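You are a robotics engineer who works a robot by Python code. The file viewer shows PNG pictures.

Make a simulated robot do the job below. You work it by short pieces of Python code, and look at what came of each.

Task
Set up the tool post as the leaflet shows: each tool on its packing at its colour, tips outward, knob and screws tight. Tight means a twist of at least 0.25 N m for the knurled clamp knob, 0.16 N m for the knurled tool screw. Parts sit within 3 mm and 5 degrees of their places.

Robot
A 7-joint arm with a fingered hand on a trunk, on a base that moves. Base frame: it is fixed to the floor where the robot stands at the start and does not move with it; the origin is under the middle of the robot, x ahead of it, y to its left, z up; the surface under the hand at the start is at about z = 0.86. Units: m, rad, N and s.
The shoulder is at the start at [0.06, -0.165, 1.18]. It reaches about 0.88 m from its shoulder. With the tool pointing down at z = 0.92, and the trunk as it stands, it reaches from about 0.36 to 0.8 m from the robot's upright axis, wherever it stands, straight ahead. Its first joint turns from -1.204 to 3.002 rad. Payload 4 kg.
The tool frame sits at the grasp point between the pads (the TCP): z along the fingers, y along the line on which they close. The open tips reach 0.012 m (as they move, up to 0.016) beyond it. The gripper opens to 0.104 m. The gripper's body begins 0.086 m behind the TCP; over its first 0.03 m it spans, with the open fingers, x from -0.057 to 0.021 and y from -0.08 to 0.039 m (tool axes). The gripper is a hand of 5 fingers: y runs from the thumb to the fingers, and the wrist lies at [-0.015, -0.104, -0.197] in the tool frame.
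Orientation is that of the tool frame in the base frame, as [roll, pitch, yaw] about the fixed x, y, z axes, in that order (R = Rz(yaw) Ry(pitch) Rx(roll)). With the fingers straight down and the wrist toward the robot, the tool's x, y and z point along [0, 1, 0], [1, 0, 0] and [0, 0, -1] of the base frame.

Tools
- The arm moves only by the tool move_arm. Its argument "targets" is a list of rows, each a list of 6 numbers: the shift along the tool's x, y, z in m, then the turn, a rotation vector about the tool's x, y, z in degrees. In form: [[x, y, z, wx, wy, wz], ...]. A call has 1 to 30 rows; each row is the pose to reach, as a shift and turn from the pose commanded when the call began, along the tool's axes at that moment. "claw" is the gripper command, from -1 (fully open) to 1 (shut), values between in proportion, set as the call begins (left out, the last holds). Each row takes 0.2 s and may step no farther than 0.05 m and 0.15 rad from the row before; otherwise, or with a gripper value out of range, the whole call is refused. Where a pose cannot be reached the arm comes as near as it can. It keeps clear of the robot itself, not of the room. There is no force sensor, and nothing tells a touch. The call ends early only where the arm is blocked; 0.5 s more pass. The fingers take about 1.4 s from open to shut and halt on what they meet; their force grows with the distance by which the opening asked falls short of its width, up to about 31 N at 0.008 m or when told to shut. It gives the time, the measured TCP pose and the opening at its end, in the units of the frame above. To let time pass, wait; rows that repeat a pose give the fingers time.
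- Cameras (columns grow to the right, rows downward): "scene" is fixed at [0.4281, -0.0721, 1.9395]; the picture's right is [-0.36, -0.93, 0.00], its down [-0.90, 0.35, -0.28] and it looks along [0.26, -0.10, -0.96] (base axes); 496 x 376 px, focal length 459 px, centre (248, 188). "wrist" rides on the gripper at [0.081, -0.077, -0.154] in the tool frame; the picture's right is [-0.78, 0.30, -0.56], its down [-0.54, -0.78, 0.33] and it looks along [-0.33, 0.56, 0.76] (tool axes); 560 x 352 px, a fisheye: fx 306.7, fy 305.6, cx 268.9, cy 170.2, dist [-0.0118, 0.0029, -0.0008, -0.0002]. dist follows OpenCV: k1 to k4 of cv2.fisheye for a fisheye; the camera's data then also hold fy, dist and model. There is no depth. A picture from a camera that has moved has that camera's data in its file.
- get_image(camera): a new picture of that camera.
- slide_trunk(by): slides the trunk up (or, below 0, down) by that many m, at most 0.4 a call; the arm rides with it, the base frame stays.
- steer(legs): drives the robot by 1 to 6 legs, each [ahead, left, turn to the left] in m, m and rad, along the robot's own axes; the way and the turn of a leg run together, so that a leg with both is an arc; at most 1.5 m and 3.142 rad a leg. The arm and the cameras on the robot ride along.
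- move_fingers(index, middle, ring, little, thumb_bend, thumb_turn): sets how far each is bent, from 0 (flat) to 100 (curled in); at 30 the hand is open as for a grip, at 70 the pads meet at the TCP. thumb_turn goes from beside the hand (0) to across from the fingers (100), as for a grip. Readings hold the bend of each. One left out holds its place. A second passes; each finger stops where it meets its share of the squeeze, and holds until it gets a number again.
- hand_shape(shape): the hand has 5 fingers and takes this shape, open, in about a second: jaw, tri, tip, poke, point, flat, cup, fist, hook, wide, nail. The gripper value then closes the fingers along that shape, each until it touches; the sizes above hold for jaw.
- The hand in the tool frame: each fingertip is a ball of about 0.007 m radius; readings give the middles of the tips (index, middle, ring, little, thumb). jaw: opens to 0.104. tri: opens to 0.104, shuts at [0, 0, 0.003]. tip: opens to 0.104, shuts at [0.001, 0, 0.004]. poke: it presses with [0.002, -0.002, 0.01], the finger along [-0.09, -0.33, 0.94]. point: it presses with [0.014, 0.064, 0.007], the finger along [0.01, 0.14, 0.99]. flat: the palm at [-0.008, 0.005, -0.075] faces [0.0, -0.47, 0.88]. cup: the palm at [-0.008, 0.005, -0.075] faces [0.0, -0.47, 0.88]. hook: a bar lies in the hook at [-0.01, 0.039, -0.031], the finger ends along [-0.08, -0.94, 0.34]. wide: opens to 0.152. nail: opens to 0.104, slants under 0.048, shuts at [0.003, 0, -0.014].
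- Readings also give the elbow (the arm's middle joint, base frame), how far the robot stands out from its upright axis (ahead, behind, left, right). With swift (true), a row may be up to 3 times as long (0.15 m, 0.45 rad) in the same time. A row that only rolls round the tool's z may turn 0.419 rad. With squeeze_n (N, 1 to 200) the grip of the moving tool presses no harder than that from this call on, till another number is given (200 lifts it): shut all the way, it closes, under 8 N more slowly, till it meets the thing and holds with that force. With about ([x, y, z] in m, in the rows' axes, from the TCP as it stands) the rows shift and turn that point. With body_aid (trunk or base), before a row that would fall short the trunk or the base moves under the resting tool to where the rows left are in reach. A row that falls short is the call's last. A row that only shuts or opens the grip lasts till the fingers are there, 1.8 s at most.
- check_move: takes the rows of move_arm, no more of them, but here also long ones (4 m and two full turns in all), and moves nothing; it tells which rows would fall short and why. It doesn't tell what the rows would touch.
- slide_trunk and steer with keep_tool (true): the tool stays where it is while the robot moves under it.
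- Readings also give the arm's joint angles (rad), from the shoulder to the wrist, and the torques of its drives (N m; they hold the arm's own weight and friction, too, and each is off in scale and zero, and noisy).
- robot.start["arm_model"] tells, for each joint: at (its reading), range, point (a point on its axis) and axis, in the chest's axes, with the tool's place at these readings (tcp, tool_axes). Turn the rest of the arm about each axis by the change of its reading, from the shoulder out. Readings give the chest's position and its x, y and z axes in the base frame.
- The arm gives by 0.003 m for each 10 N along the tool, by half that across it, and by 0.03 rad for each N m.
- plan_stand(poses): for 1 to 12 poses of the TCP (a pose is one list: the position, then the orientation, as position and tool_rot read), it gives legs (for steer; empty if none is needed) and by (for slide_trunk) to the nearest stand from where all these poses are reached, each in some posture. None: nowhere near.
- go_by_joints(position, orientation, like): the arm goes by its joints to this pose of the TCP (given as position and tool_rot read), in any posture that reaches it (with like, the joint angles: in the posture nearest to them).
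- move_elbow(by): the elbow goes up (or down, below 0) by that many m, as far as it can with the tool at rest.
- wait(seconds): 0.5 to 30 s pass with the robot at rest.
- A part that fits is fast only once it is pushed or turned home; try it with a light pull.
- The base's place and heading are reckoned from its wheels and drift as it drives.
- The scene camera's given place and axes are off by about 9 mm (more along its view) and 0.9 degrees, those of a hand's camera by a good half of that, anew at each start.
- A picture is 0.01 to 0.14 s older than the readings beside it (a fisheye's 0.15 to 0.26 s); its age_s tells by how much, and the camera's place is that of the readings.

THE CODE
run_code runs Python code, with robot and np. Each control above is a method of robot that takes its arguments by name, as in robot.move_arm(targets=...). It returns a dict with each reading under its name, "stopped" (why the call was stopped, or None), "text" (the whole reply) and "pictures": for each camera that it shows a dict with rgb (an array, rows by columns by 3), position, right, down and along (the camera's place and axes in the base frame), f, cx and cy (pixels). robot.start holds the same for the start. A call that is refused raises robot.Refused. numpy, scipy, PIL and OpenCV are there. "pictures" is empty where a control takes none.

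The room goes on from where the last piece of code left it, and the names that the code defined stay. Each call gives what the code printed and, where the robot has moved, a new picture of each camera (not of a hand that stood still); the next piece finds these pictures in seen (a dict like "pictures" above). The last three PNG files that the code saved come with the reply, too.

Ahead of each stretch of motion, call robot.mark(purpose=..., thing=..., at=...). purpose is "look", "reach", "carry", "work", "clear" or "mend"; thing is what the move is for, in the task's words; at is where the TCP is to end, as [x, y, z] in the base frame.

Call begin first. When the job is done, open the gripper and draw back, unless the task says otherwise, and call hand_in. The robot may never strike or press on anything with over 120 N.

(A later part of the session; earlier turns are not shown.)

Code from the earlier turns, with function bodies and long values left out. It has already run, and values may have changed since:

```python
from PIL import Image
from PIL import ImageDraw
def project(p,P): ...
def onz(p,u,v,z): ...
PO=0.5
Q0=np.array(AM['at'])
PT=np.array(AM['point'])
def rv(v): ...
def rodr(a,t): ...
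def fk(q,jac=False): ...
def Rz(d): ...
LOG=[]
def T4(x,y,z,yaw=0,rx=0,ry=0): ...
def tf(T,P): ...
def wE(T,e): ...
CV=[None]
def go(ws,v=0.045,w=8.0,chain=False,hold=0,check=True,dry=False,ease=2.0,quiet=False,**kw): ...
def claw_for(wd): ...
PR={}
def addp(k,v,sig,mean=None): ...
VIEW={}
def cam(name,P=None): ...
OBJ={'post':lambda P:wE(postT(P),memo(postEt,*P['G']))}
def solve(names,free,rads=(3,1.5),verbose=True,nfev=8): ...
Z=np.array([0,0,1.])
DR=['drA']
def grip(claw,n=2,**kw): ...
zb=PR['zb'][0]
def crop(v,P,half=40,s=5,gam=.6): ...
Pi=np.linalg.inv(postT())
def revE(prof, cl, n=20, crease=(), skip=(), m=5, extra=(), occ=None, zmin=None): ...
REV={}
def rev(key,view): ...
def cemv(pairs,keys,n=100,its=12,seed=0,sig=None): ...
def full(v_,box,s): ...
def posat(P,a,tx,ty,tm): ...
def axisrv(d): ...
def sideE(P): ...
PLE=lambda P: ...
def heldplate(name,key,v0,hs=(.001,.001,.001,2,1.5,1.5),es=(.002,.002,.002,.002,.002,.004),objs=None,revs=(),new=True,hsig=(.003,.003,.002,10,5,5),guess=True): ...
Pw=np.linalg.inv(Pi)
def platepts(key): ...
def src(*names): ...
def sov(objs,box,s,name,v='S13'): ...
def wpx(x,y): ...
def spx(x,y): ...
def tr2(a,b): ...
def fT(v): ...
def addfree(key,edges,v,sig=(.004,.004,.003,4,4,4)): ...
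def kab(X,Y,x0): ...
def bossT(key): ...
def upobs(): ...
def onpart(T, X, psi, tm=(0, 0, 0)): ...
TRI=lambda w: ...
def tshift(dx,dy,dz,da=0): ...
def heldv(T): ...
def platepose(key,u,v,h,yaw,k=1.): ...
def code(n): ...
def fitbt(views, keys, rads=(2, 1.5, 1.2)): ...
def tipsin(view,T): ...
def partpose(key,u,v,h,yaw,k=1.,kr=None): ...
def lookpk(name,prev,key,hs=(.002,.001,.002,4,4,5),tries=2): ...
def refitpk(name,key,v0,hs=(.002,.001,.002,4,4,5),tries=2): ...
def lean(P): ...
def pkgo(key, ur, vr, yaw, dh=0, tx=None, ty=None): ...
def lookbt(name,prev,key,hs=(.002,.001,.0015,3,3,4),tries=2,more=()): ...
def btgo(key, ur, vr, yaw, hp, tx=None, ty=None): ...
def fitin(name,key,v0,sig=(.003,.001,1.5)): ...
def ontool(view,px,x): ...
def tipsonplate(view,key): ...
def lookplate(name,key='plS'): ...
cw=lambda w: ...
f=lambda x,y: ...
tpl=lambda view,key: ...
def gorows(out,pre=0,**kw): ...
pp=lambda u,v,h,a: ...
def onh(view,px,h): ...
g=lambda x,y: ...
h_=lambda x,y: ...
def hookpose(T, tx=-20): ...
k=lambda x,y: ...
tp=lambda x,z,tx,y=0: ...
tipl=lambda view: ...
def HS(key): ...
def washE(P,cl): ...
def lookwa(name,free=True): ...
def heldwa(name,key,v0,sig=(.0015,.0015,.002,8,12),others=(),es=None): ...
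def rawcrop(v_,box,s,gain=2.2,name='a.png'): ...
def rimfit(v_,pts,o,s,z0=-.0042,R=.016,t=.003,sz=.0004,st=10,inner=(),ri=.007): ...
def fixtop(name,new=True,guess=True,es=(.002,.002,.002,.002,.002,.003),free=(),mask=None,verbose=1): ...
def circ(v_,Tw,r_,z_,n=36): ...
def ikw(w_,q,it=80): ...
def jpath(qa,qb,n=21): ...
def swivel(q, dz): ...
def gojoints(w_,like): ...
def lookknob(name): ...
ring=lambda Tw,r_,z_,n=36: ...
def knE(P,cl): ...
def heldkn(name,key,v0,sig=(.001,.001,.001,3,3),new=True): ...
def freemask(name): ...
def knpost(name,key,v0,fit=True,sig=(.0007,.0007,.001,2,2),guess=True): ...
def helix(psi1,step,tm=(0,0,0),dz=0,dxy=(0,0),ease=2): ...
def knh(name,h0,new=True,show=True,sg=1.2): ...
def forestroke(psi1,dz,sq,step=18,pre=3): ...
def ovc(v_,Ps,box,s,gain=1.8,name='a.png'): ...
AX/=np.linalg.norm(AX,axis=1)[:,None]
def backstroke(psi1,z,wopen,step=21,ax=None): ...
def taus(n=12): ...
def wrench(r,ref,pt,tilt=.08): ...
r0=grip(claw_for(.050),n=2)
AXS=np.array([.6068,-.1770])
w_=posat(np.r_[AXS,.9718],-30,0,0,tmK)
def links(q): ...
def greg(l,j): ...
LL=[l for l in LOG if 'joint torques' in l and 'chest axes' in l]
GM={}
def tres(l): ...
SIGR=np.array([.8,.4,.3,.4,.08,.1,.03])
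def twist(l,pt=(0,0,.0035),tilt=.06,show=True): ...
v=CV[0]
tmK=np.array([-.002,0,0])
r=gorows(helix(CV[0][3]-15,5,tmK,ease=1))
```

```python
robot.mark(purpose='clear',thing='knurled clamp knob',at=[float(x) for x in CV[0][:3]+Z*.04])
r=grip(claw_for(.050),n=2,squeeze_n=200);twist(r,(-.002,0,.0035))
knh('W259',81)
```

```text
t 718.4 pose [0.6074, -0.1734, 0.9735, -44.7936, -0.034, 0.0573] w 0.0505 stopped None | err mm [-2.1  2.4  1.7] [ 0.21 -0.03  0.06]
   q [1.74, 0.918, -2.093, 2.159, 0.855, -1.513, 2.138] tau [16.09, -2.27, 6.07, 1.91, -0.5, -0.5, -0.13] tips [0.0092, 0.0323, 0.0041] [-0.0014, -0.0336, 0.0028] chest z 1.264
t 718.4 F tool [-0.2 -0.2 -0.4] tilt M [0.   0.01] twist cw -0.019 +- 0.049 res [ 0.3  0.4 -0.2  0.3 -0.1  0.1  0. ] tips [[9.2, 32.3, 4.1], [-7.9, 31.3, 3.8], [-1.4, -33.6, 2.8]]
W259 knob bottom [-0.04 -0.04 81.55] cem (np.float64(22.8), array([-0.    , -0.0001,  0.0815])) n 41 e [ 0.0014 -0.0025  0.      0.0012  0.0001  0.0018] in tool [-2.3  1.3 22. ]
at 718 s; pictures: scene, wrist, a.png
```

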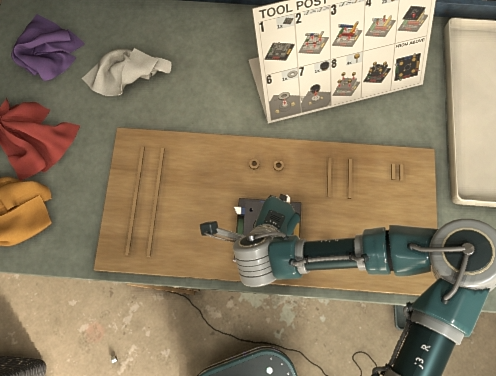

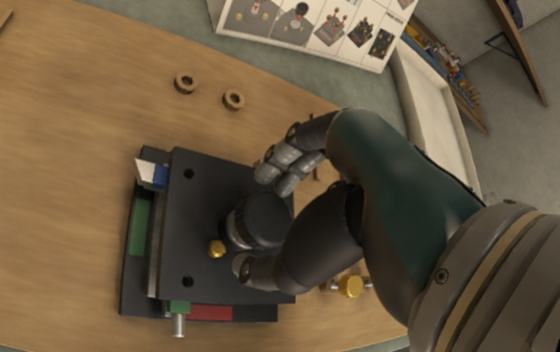

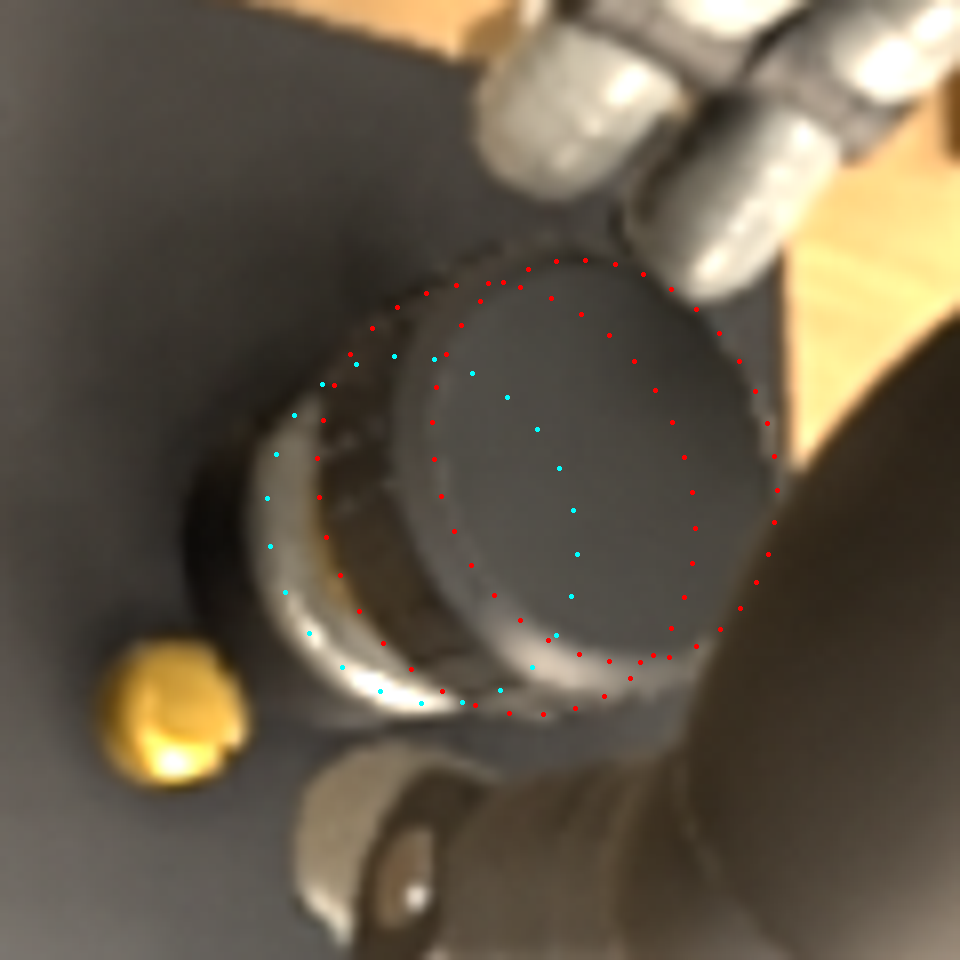

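```python
im=Image.new('RGB',(1600,1400))
im.paste(full('W237',(0,10,320,190),5),(0,0))
for i,(v_,P_) in enumerate((('W249',(.511,-.299)),('W244',(.511,-.299)),('W142',(.485,-.355)))):
    im.paste(crop(v_,np.r_[P_,zb+.025],31,8,.8),(i*520,900))
im.save('a.png')
```

```text
at 718 s; pictures: a.png
```

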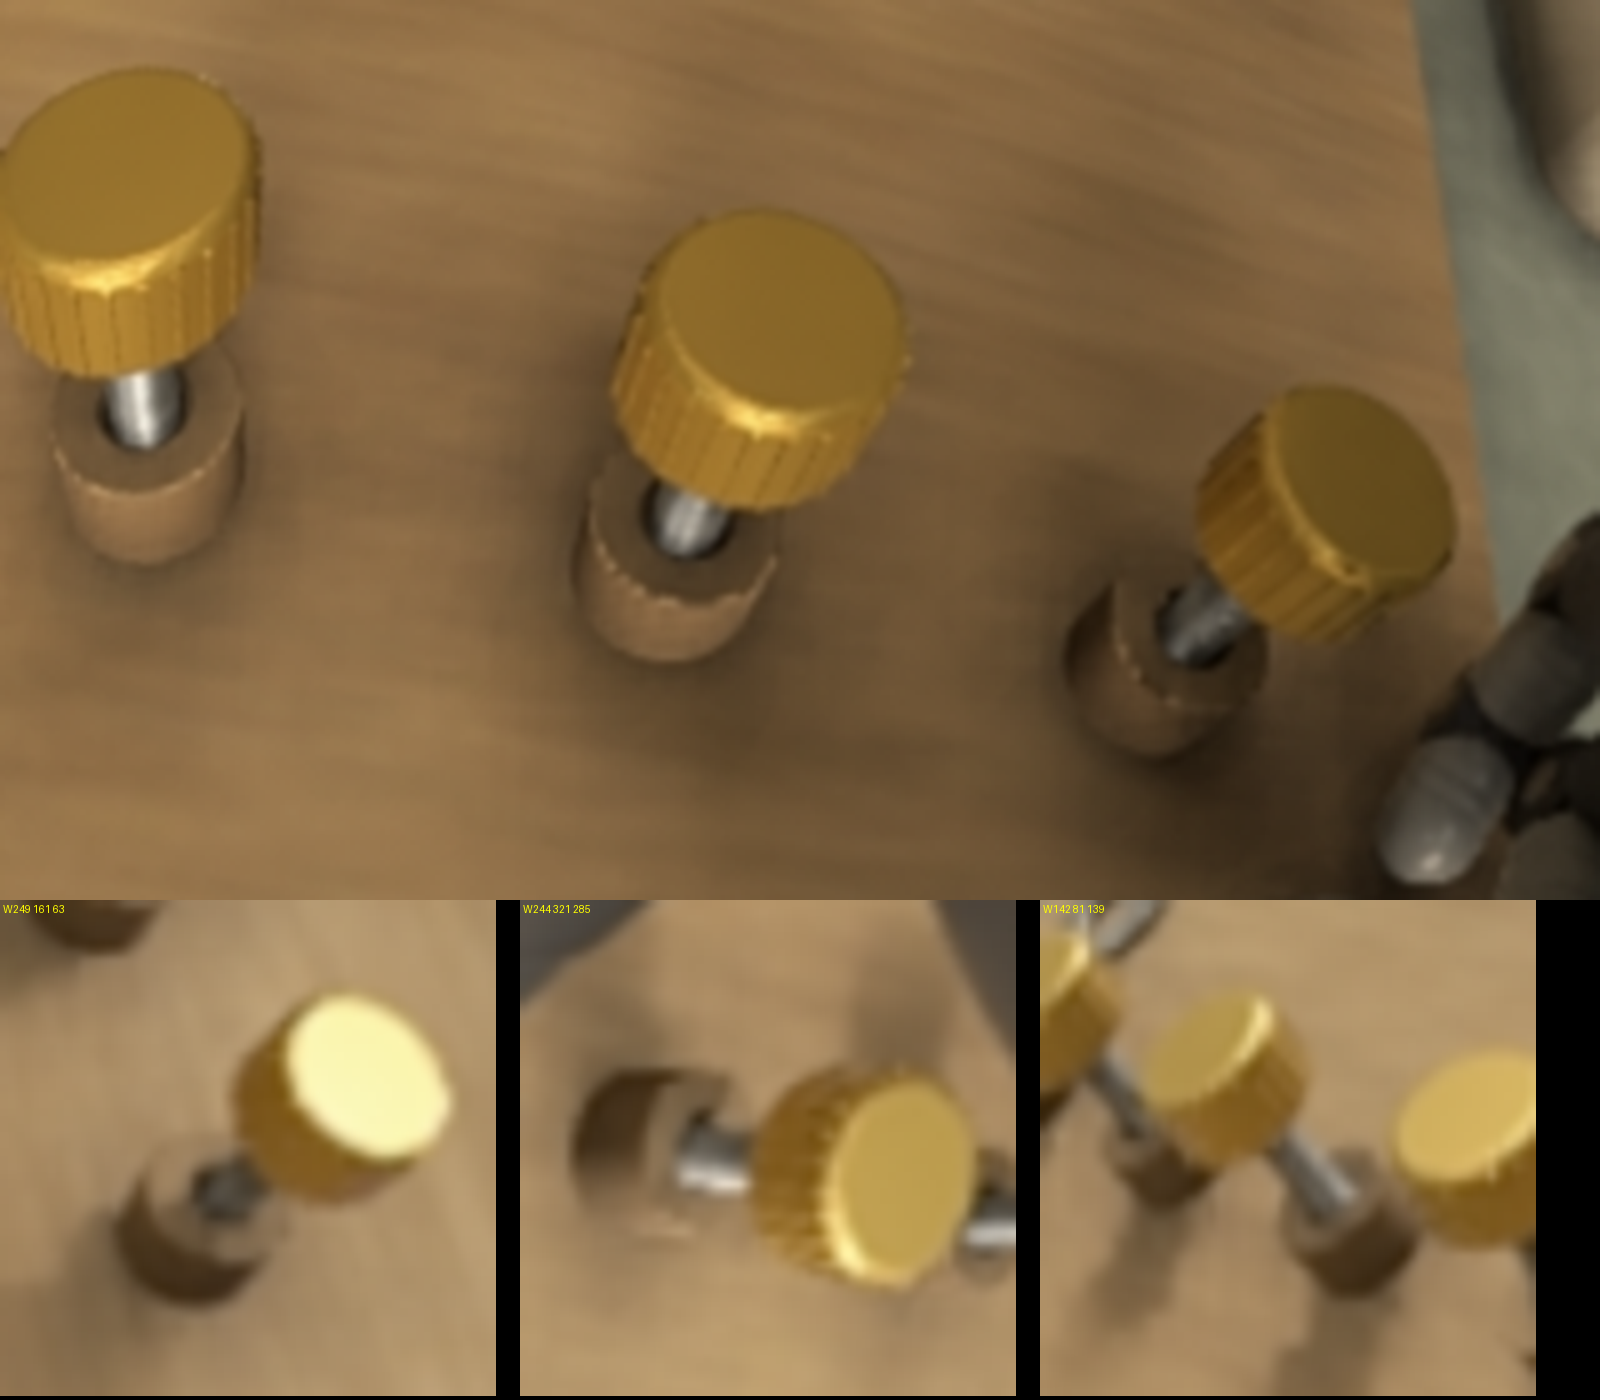

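```python
import inspect
def gal(names,gain=1.6,name='a.png',cols=3):
    ims=[np.clip(VIEW[n]['p']['f32']*gain,0,255).astype(np.uint8) for n in names]
    H,W=ims[0].shape[:2];rows=(len(ims)+cols-1)//cols;out=Image.new('RGB',(W*cols,H*rows))
    for i,(n,a) in enumerate(zip(names,ims)):
        im=Image.fromarray(a);ImageDraw.Draw(im).text((3,3),n,fill='red');out.paste(im,((i%cols)*W,(i//cols)*H))
    out.save(name)
gal(['W236','W237','W238','W239','W240','W244','W249','W142','W259'])
p=robot.get_image(camera='scene')['pictures']['scene'];Image.fromarray(p['rgb']).resize((1488,1128),Image.BICUBIC).save('b.png')
```

```text
at 718 s; pictures: a.png, b.png
```

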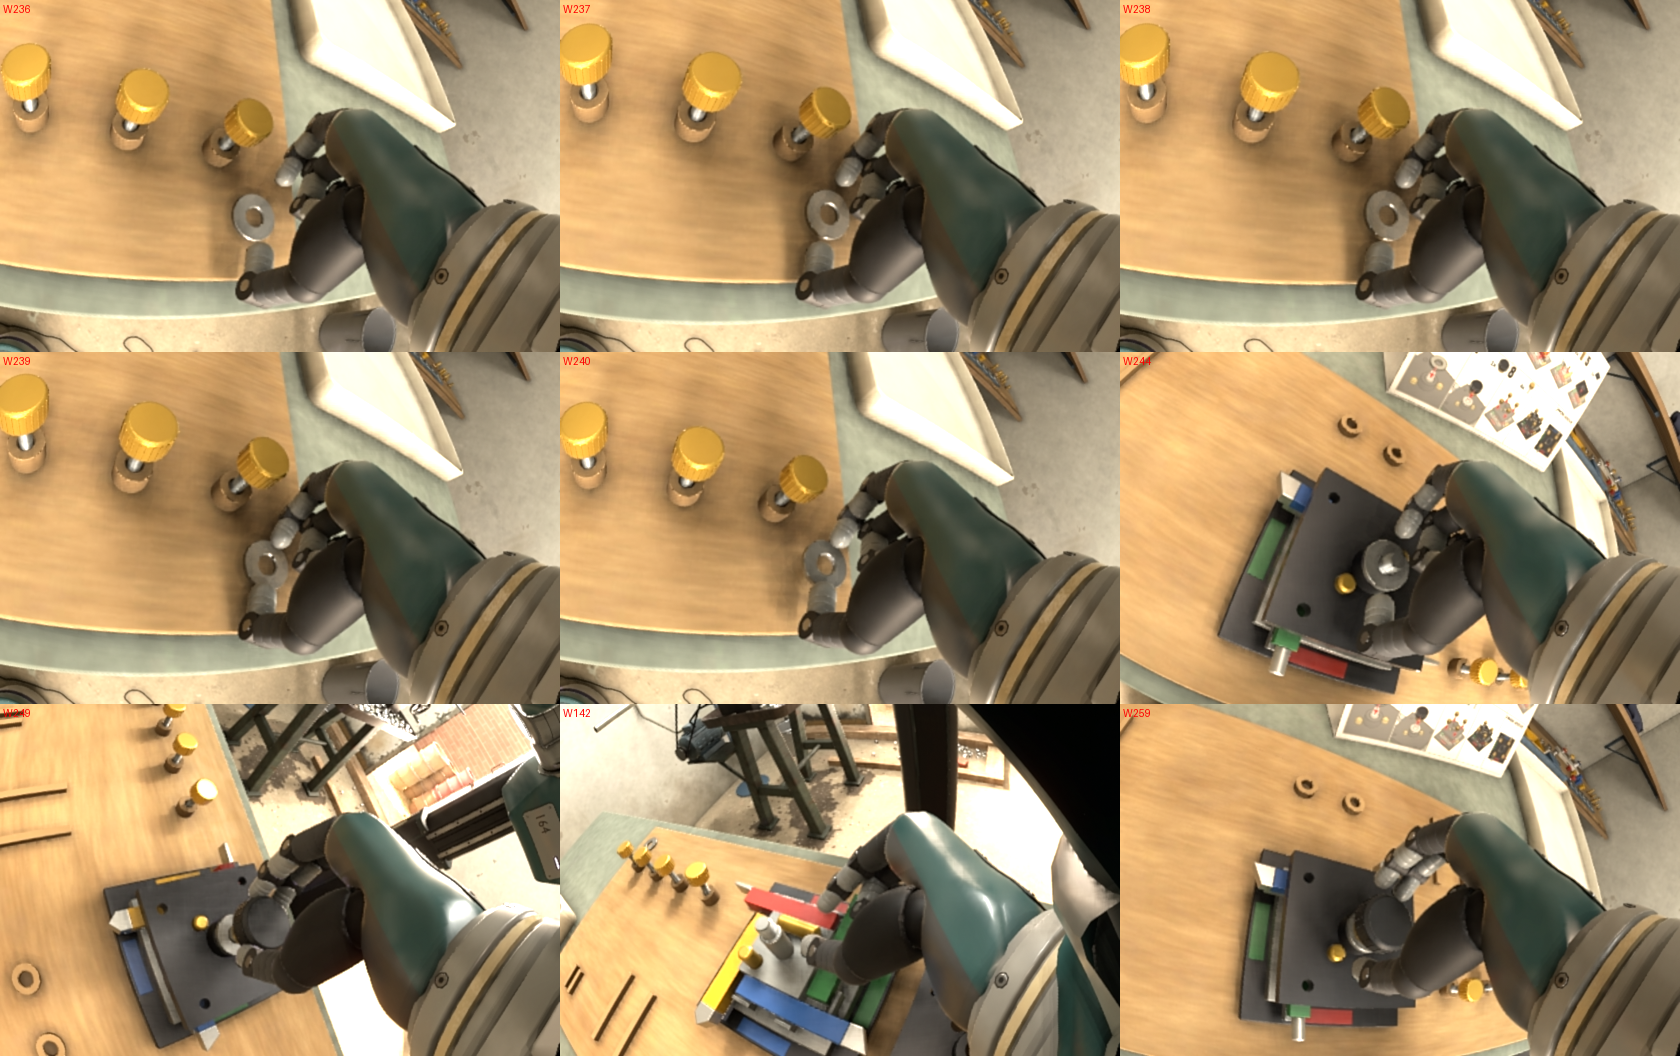

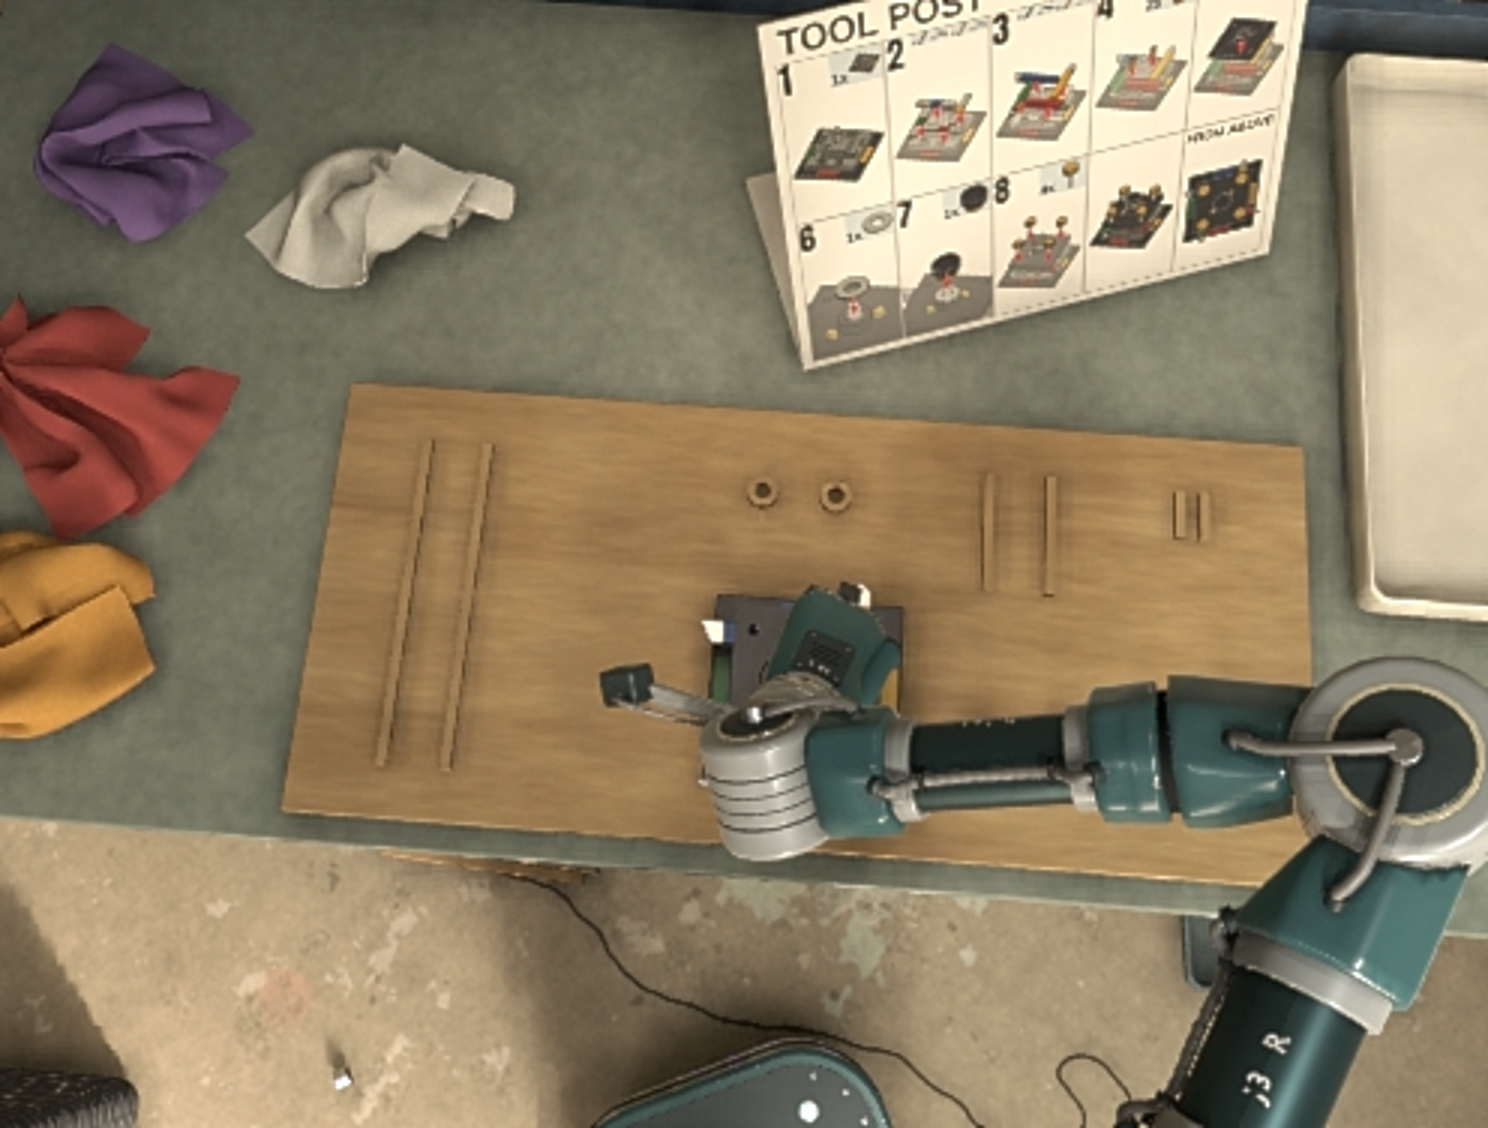

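```python
rawcrop('W237',(0,10,300,180),5,1.3,'a.png');rawcrop('W249',(140,0,250,130),8,1.2,'b.png')
for n in ['W236','W237','W238','W239','W240','W244','W249','W142','W259']: print(n,PR['e_'+n].round(4),VIEW[n]['objs'],VIEW[n]['dr'],VIEW[n]['p']['tcp'])
print(PR[DR[0]],DR)
```

```text
W236 [0. 0. 0. 0. 0. 0.] [] drB [ 0.379  -0.4726  0.8813]
W237 [ 0.0013  0.0011 -0.0012 -0.0001  0.0001  0.    ] [] drB [ 0.3802 -0.4729  0.866 ]
W238 [ 0.0009  0.0005 -0.0004  0.      0.      0.    ] [] drB [ 0.3805 -0.4732  0.8655]
W239 [-0.0008 -0.0005  0.0004 -0.      0.0001  0.    ] [] drB [ 0.378  -0.4731  0.8651]
W240 [ 0.  0.  0. -0.  0. -0.] ['hw240@W240'] drB [ 0.3791 -0.4745  0.8853]
W244 [ 0.0007 -0.0014 -0.0011  0.0001  0.0011  0.0013] ['top', 'post2', 'gt_in', 'yt_in', 'rt_in', 'bt_in'] drB [ 0.6039 -0.1797  0.9411]
W249 [ 0.0014 -0.0027 -0.0001  0.0007  0.0009  0.0026] ['top', 'post2', 'gt_in', 'yt_in', 'rt_in', 'bt_in'] drB [ 0.6054 -0.1765  0.9905]
W142 [-0.0007  0.0019 -0.0008 -0.0024 -0.0049 -0.0041] ['post2', 'gt_in', 'rt_in', 'yt_in', 'bt_in', 'stud@W142', 'pinA@W142', 'ply@W142'] drB [ 0.6004 -0.1426  0.9473]
W259 [ 0.0014 -0.0025  0.      0.0012  0.0001  0.0018] ['top', 'post2', 'gt_in', 'yt_in', 'rt_in', 'bt_in', 'khW259@W259'] drB [ 0.6074 -0.1734  0.9735]
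[-0.0005 -0.0007  0.0029] ['drB']
at 718 s; pictures: a.png, b.png
```

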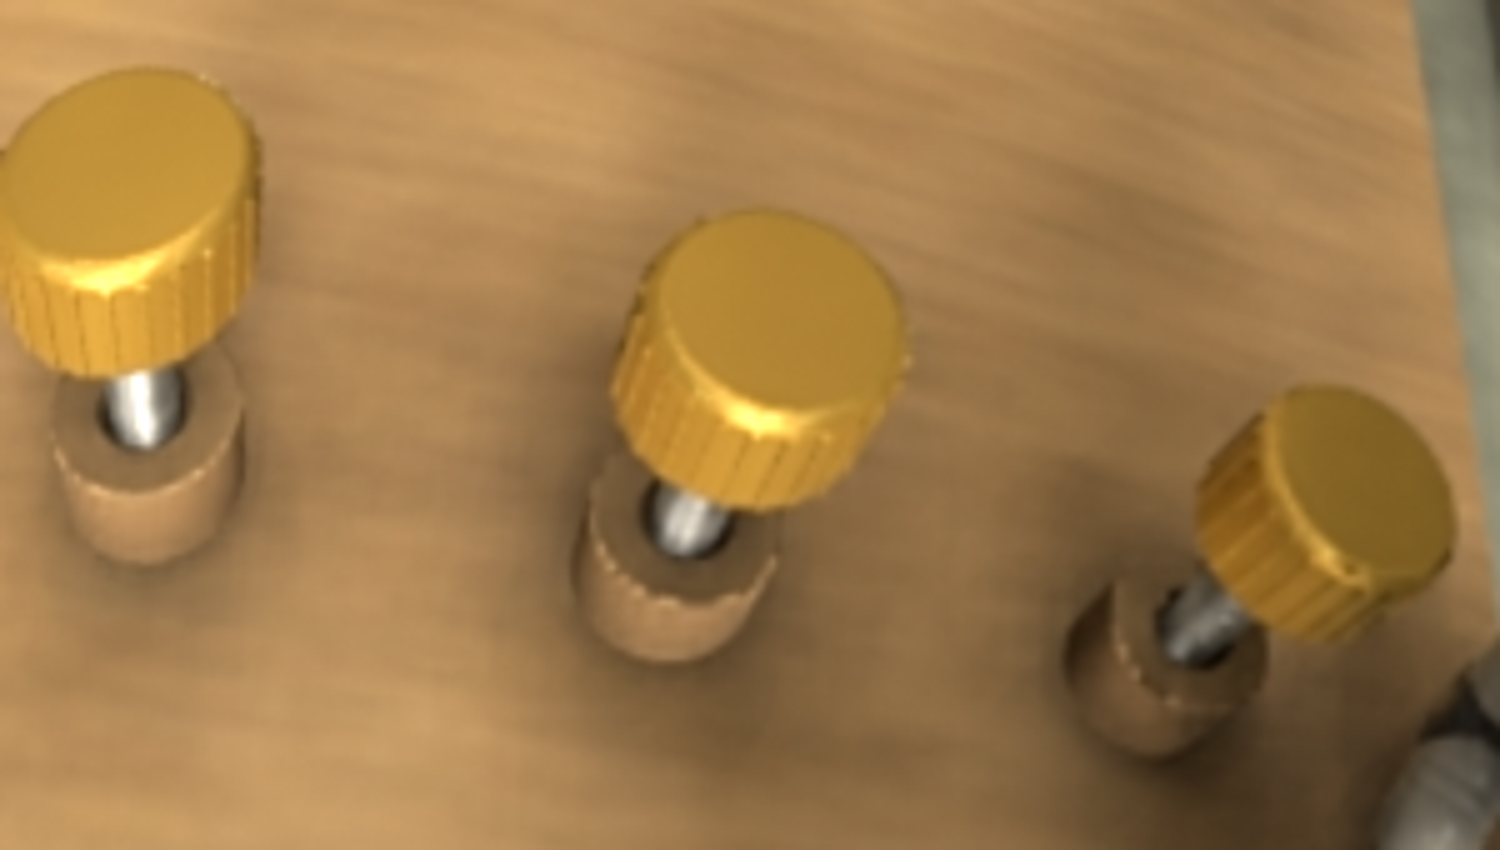

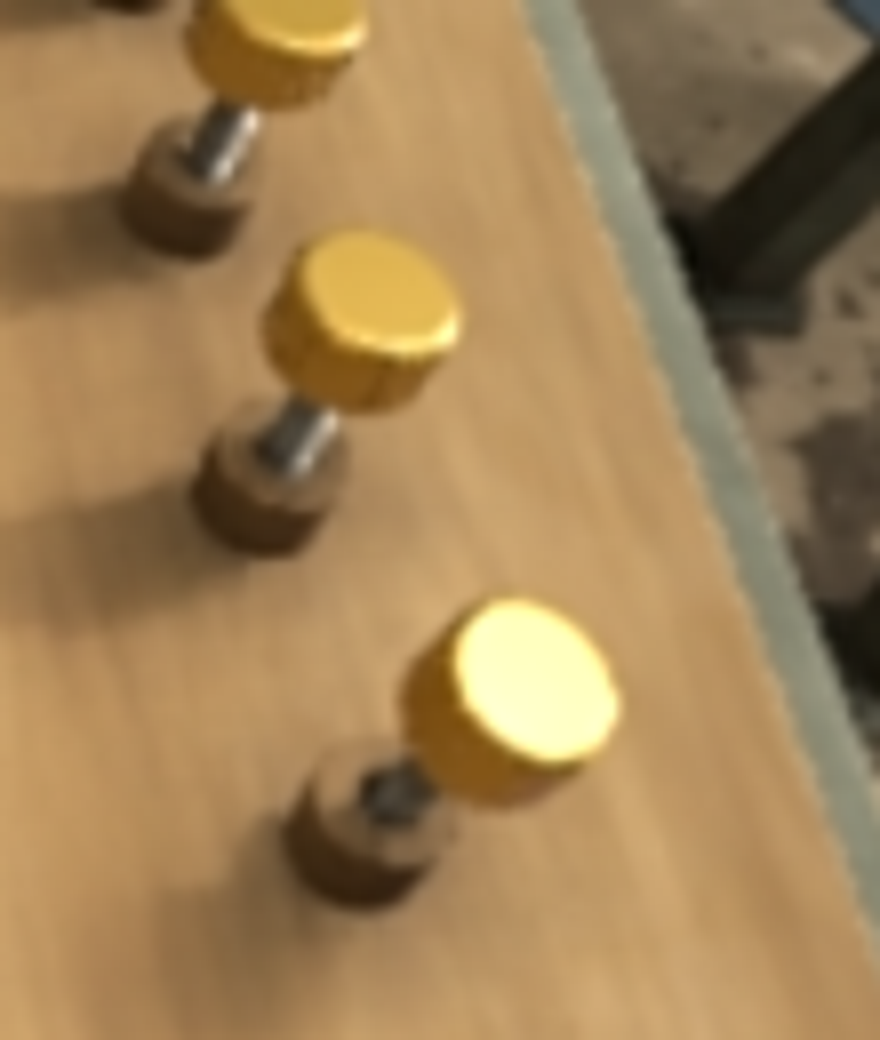

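```python
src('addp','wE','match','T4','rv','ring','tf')
for px in [(145/5,415/5+10),(685/5,520/5+10),(1195/5,630/5+10)]:
    print([onz(cam('W237'),*px,zb+h/1000).round(4) for h in(10,14,18)])
for px in [(140+395/8,797/8),(140+290/8,450/8),(140+210/8,155/8)]:
    print([onz(cam('W249'),*px,zb+h/1000).round(4) for h in(10,14,18)])
print('heads')
for px in [(125/5,165/5+10),(780/5,305/5+10),(1365/5,475/5+10)]:
    print([onz(cam('W237'),*px,zb+h/1000).round(4) for h in(42,46,50)])
for px in [(140+538/8,680/8),(140+378/8,288/8)]:
    print([onz(cam('W249'),*px,zb+h/1000).round(4) for h in(42,46,50)])
```

```text
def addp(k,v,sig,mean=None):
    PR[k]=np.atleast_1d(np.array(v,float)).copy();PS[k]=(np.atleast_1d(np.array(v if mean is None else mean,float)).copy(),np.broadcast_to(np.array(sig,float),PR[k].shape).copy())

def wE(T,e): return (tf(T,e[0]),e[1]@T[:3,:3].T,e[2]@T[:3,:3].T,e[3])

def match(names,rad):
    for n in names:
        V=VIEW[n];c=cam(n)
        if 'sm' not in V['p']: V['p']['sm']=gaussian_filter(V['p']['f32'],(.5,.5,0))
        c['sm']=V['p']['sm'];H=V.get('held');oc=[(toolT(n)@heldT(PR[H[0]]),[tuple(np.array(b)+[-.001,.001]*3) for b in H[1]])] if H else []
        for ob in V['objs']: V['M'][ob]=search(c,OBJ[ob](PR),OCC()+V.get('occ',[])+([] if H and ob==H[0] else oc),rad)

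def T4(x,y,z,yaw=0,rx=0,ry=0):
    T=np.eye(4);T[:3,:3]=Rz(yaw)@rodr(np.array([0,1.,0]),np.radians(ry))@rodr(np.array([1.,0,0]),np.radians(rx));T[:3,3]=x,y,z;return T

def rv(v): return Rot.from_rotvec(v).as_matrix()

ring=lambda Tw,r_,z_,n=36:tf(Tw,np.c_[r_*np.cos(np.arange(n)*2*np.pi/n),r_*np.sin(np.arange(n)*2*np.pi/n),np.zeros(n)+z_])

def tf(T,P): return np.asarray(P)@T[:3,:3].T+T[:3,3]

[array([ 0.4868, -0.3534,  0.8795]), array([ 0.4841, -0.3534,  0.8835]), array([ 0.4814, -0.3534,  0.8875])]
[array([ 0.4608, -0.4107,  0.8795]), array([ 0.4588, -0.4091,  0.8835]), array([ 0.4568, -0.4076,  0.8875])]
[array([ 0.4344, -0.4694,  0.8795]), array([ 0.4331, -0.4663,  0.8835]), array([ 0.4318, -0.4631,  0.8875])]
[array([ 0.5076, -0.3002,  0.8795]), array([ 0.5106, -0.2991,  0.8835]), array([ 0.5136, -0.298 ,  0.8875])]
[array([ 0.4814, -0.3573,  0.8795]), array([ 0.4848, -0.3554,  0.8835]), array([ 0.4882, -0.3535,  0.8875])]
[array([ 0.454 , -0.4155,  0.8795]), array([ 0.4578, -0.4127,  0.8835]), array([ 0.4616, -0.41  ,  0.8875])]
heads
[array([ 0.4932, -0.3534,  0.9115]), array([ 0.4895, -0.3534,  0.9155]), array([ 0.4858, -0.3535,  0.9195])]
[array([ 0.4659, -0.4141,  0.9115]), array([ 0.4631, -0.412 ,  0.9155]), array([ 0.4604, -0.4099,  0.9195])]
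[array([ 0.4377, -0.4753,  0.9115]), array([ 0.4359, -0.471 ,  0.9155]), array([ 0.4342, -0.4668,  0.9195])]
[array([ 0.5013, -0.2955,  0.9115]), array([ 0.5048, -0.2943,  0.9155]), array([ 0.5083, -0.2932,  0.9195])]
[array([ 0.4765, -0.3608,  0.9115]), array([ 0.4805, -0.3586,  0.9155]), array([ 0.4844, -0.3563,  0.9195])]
at 718 s; pictures: none, as the robot has not moved
```

```python
addp('SC',[.0125,.0014,.0135,.0032],[.001,.0005,.002,.0005])   # head R, chamfer, head height, shank r
addp('CO',[.0105,.014,.0045],[.001,.002,.0006])
SL=[.037]
def scE(P,cl,zmin=None):
    # origin: the middle of the head's top
    R,c,H,rs=P['SC'];return revE([(R-c,0),(R,-c),(R,-H),(rs,-H),(rs,-H-SL[0])],cl,n=28,crease=(0,1),skip=(3,),m=4,zmin=zmin)
def coE(P,cl):
    R,H,rh=P['CO'];return revE([(R,H),(R,0)],cl,n=24,crease=(0,),m=3,extra=[(rh,H)])
def scT(v): 
    T=np.eye(4);T[:3,:3]=rv(np.radians([v[3],v[4],0]));T[:3,3]=v[:3];return T
C0={1:(.5106,-.2991),2:(.4845,-.3545),3:(.4585,-.4108),4:(.4331,-.4668)}
H0={1:(.5083,-.2932),2:(.4853,-.3545),3:(.4604,-.4105),4:(.4342,-.4675)}
def hideby(e,Ts,P,c):
    Pp,D,N,K=e;v=c-Pp;v/=np.linalg.norm(v,axis=1)[:,None];Q=Pp[:,None]+v[:,None]*np.linspace(.001,.09,60)[None,:,None];q=tf(np.linalg.inv(Ts),Q.reshape(-1,3)).reshape(Q.shape);R,_,H,rs=P['SC'];rr=np.hypot(q[...,0],q[...,1])
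    hid=(((rr<R+.0006)&(q[...,2]<.0005)&(q[...,2]>-H-.0005))|((rr<rs+.0004)&(q[...,2]<0))).any(1);return Pp,D,N,np.where(hid,3,K)
def colobj(i,view):
    nm='co%d@%s'%(i,view)
    def f(P):
        T=T4(*P['co%d'%i],zb,0);c=cam(view,P)['position'];return hideby(wE(T,coE(P,tf(np.linalg.inv(T),c))),scT(P['sc%d'%i]),P,c)
    OBJ[nm]=f;return nm
for i in C0:
    addp('co%d'%i,C0[i],.002);a=np.array(H0[i])-C0[i];addp('sc%d'%i,[*H0[i],zb+.0495,-np.degrees(a[1]/.036),np.degrees(a[0]/.036)],[.002,.002,.002,4,4])
    REV['sc%d'%i]=((lambda P,v,i=i:scT(P['sc%d'%i])),(lambda P,cl:scE(P,cl,zmin=-.033)))
def showS(v,ids,box,s,name='a.png',gain=1.3):
    Ps=[]
    for i in ids:
        for o_,col in((rev('sc%d'%i,v),'red'),(colobj(i,v),'cyan')):
            e=OBJ[o_](PR);Ps.append((e[0][e[3]!=3],col))
    ovc(v,Ps,box,s,gain,name)
showS('W237',[2,3,4],(0,10,300,180),5);showS('W249',[1,2,3],(140,0,250,130),8,'b.png')
```

```text
at 718 s; pictures: a.png, b.png
```

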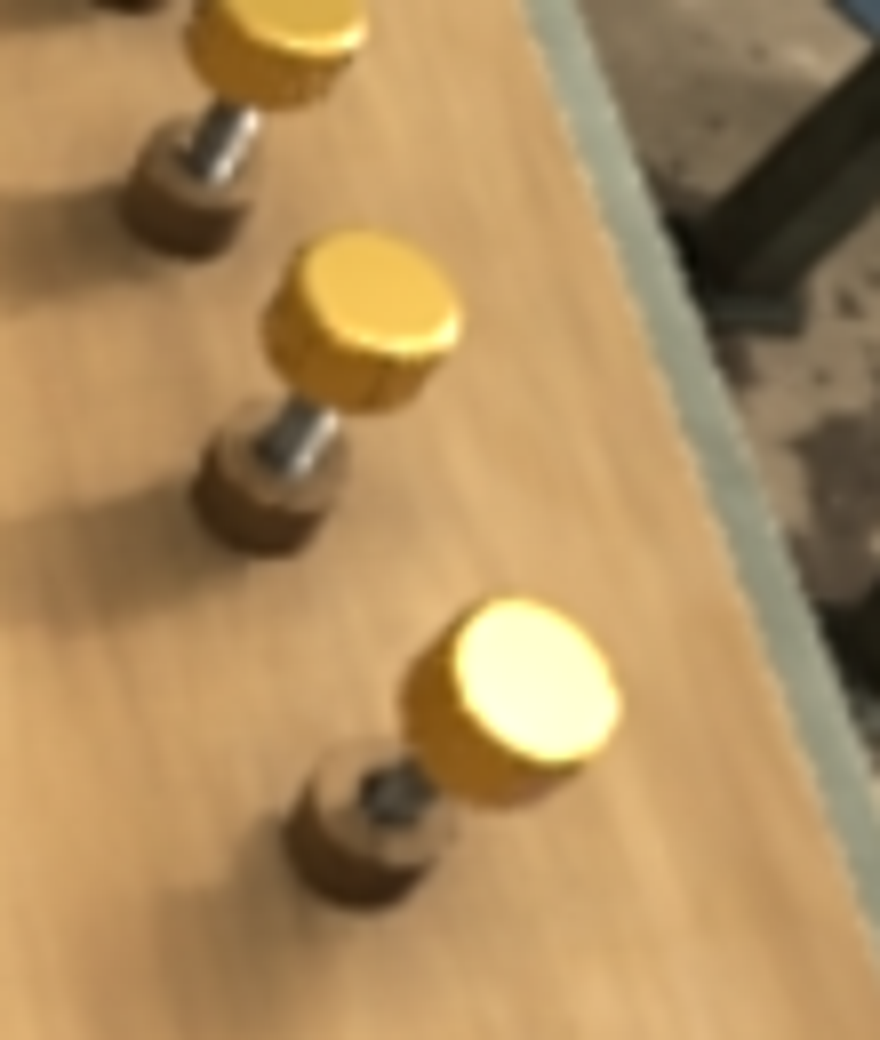

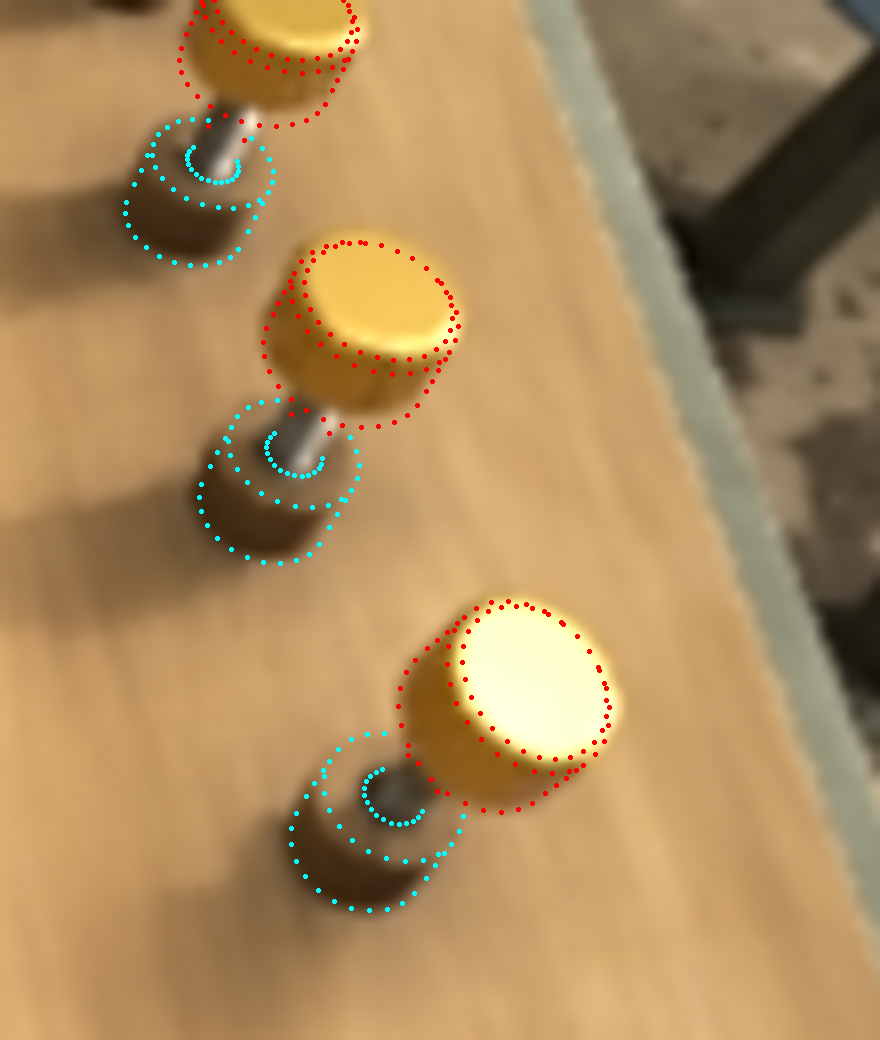

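```python
def ovc(v_,Ps,box,s,gain=1.8,name='a.png'):
    a=np.clip(VIEW[v_]['p']['f32'][box[1]:box[3],box[0]:box[2]]*gain,0,255).astype(np.uint8);im=Image.fromarray(a).resize((a.shape[1]*s,a.shape[0]*s),Image.BICUBIC);d_=ImageDraw.Draw(im)
    for P_,col in Ps:
        if len(P_)==0: continue
        for q_ in project(cam(v_),P_): x_,y_=(q_[0]+.5-PO-box[0])*s,(q_[1]+.5-PO-box[1])*s;d_.ellipse([x_-1.5,y_-1.5,x_+1.5,y_+1.5],fill=col)
    if name: im.save(name)
    return im
VS={'W236':[2,3,4],'W237':[2,3,4],'W240':[2,3,4],'W249':[1,2,3]}
for v,ids in VS.items():
    base=[o for o in VIEW[v]['objs'] if not o.startswith(('sc','co','hw'))]
    VIEW[v]['objs']=base+[rev('sc%d'%i,v) for i in ids]+[colobj(i,v) for i in ids]
for v in('W236','W237','W240'): print(cemv([(v,o) for o in VIEW[v]['objs']],['e_'+v],n=40,its=8,sig=[.001,.001,.001,.001,.001,.001]))
for i in(1,2,3,4): print(i,cemv([(v,rev('sc%d'%i,v)) for v in VS if i in VS[v]],['sc%d'%i],n=60,its=9,sig=[.001,.001,.001,2,2]))
solve(list(VS),['SC','CO']+['sc%d'%i for i in C0]+['co%d'%i for i in C0],(2,1.5,1.1))
showS('W237',[2,3,4],(0,10,300,180),5);showS('W249',[1,2,3],(140,0,250,130),8,'b.png')
```

```text
(np.float64(139.7), array([-0.0001, -0.0001, -0.0001, -0.0001, -0.0002, -0.0006]))
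(np.float64(136.4), array([ 0.0013,  0.0007, -0.0015,  0.    ,  0.0001, -0.0003]))
(np.float64(138.9), array([-0.0008, -0.0002, -0.0015, -0.    , -0.0002, -0.0006]))
1 (np.float64(65.7), array([ 0.5079, -0.2932,  0.9194, -9.0355, -2.8332]))
2 (np.float64(132.0), array([ 0.4851, -0.3541,  0.9207, -0.7845, -0.4392]))
3 (np.float64(112.5), array([ 0.4593, -0.41  ,  0.9205, -1.8279,  1.7336]))
4 (np.float64(95.1), array([ 0.4334, -0.4673,  0.9195, -0.8136, -1.3291]))
SC [0.0126 0.0013 0.0137 0.0037] +- [0.     0.     0.0001 0.0002]
CO [0.0108 0.0141 0.005 ] +- [0.     0.0001 0.    ]
sc1 [ 0.5084 -0.2931  0.9192 -8.4804 -1.3668] +- [0.001  0.0004 0.0011 0.7216 0.9984]
sc2 [ 0.4852 -0.3552  0.9205  1.0991 -0.7867] +- [0.0003 0.0002 0.0002 0.3277 0.3139]
sc3 [ 0.459  -0.4111  0.921  -0.171   0.5622] +- [0.0003 0.0003 0.0002 0.322  0.3085]
sc4 [ 0.4327 -0.4667  0.9215  2.1024 -0.6802] +- [0.0004 0.0005 0.0003 0.3212 0.3125]
co1 [ 0.5114 -0.2992] +- [0.0003 0.0002]
co2 [ 0.4856 -0.3555] +- [0.0003 0.0002]
co3 [ 0.4593 -0.4118] +- [0.0003 0.0003]
co4 [ 0.4333 -0.4675] +- [0.0004 0.0004]
e_W236 [-0.     -0.0014 -0.0001 -0.0002 -0.0016 -0.0006] +- [0.0004 0.0003 0.0004 0.0015 0.0014 0.0012]
e_W237 [ 0.0014 -0.0006 -0.0014  0.0004  0.0012  0.0003] +- [0.0004 0.0003 0.0004 0.0015 0.0014 0.0012]
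e_W240 [-0.0005 -0.0016 -0.0024 -0.0005  0.0001  0.0006] +- [0.0004 0.0003 0.0004 0.0015 0.0014 0.0012]
e_W249 [ 0.0014 -0.0027 -0.0002  0.0011  0.0011  0.0034] +- [0.0001 0.0001 0.0002 0.0013 0.0014 0.001 ]
{'W236': (311, 0.28), 'W237': (311, 0.25), 'W240': (335, 0.31), 'W249': (468, 0.23)} cost 631.7 25.0
at 718 s; pictures: a.png, b.png
```

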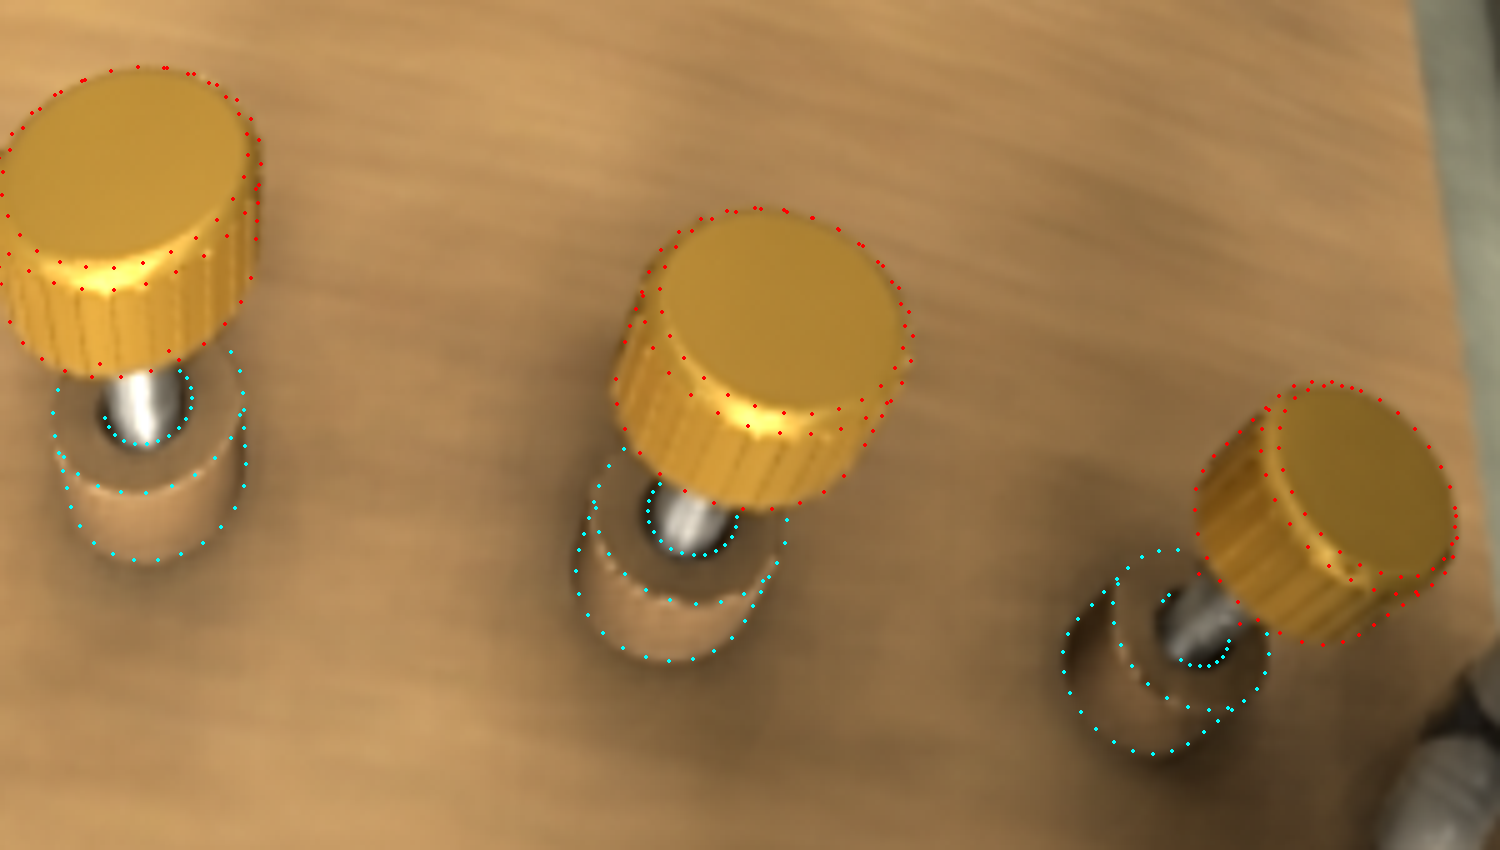

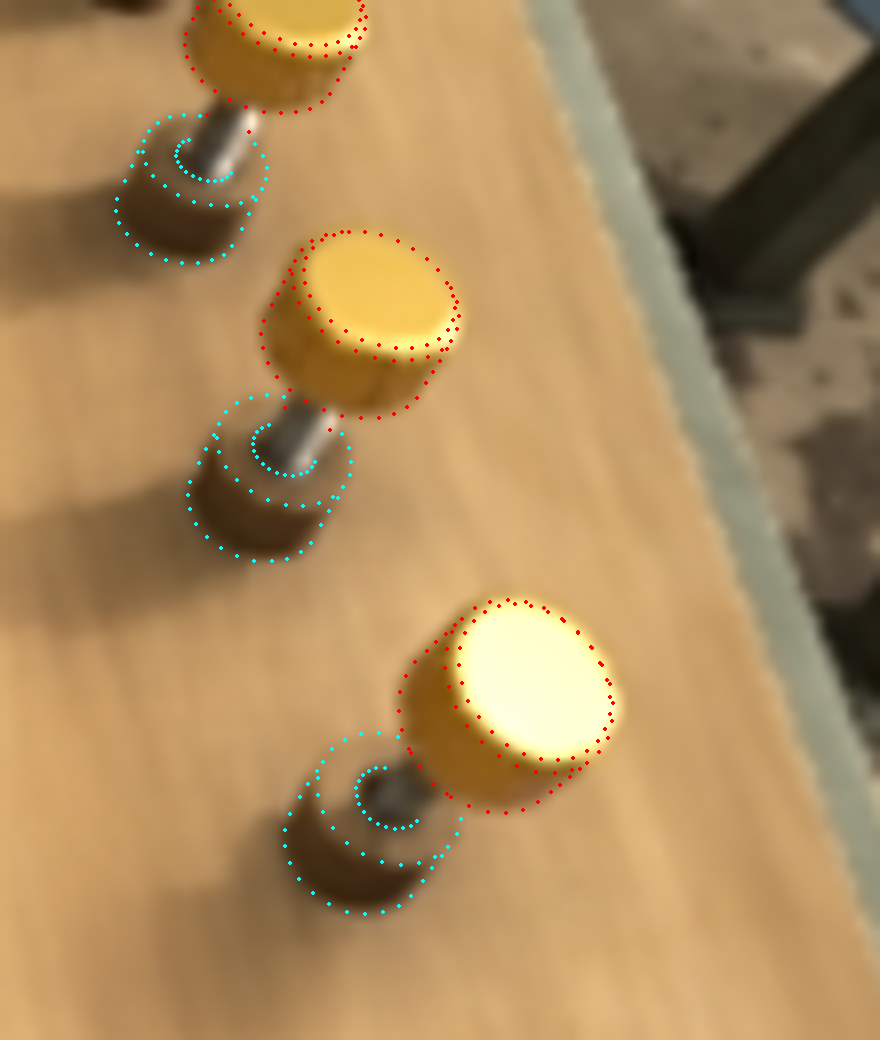

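```python
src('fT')
Tt=Pw@T4(*PR['top'][:3],PR['top'][3]);print(Tt.round(4));print(fT(PR['top']).round(4))
for nm in('W244','W249','W259','W241'):
    print(nm,PR['e_'+nm].round(4),VIEW[nm]['objs'])
HL={}
for k in range(4):
    p_=Rz(90*k)@np.array([-.0365,-.0422,.0118]);w_=tf(Tt,p_);print(k,w_.round(4),(tf(Pi,w_)*1000).round(1));HL[k]=w_
def holesov(v,box,s,name='a.png',gain=2.5):
    return ovc(v,[(ring(T4(*HL[k],0),.0038,0,12),'red') for k in HL],box,s,gain,name)
holesov('W259',(130,140,320,330),6);holesov('W249',(130,160,290,320),6,'b.png');holesov('W244',(130,110,310,310),6,'c.png')
```

```text
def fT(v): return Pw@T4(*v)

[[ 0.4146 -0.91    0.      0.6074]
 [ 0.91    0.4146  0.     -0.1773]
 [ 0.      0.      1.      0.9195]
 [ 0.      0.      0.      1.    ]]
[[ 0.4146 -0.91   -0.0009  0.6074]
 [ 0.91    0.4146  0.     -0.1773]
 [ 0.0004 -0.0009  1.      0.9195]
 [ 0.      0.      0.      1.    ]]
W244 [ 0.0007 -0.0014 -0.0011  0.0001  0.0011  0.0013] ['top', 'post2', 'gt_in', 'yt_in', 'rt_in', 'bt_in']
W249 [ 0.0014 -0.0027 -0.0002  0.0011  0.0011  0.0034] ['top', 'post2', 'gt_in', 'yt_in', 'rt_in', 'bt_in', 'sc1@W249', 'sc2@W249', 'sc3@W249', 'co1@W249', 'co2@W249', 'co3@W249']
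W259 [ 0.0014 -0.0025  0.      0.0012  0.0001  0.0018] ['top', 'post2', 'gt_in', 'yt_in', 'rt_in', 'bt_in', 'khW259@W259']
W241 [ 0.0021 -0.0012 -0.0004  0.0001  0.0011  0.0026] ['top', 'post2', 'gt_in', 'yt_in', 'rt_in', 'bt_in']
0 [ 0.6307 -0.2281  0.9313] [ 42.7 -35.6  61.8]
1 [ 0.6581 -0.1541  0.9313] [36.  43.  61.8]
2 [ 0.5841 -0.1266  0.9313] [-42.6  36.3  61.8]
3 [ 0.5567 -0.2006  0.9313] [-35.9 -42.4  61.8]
at 718 s; pictures: a.png, b.png, c.png
```

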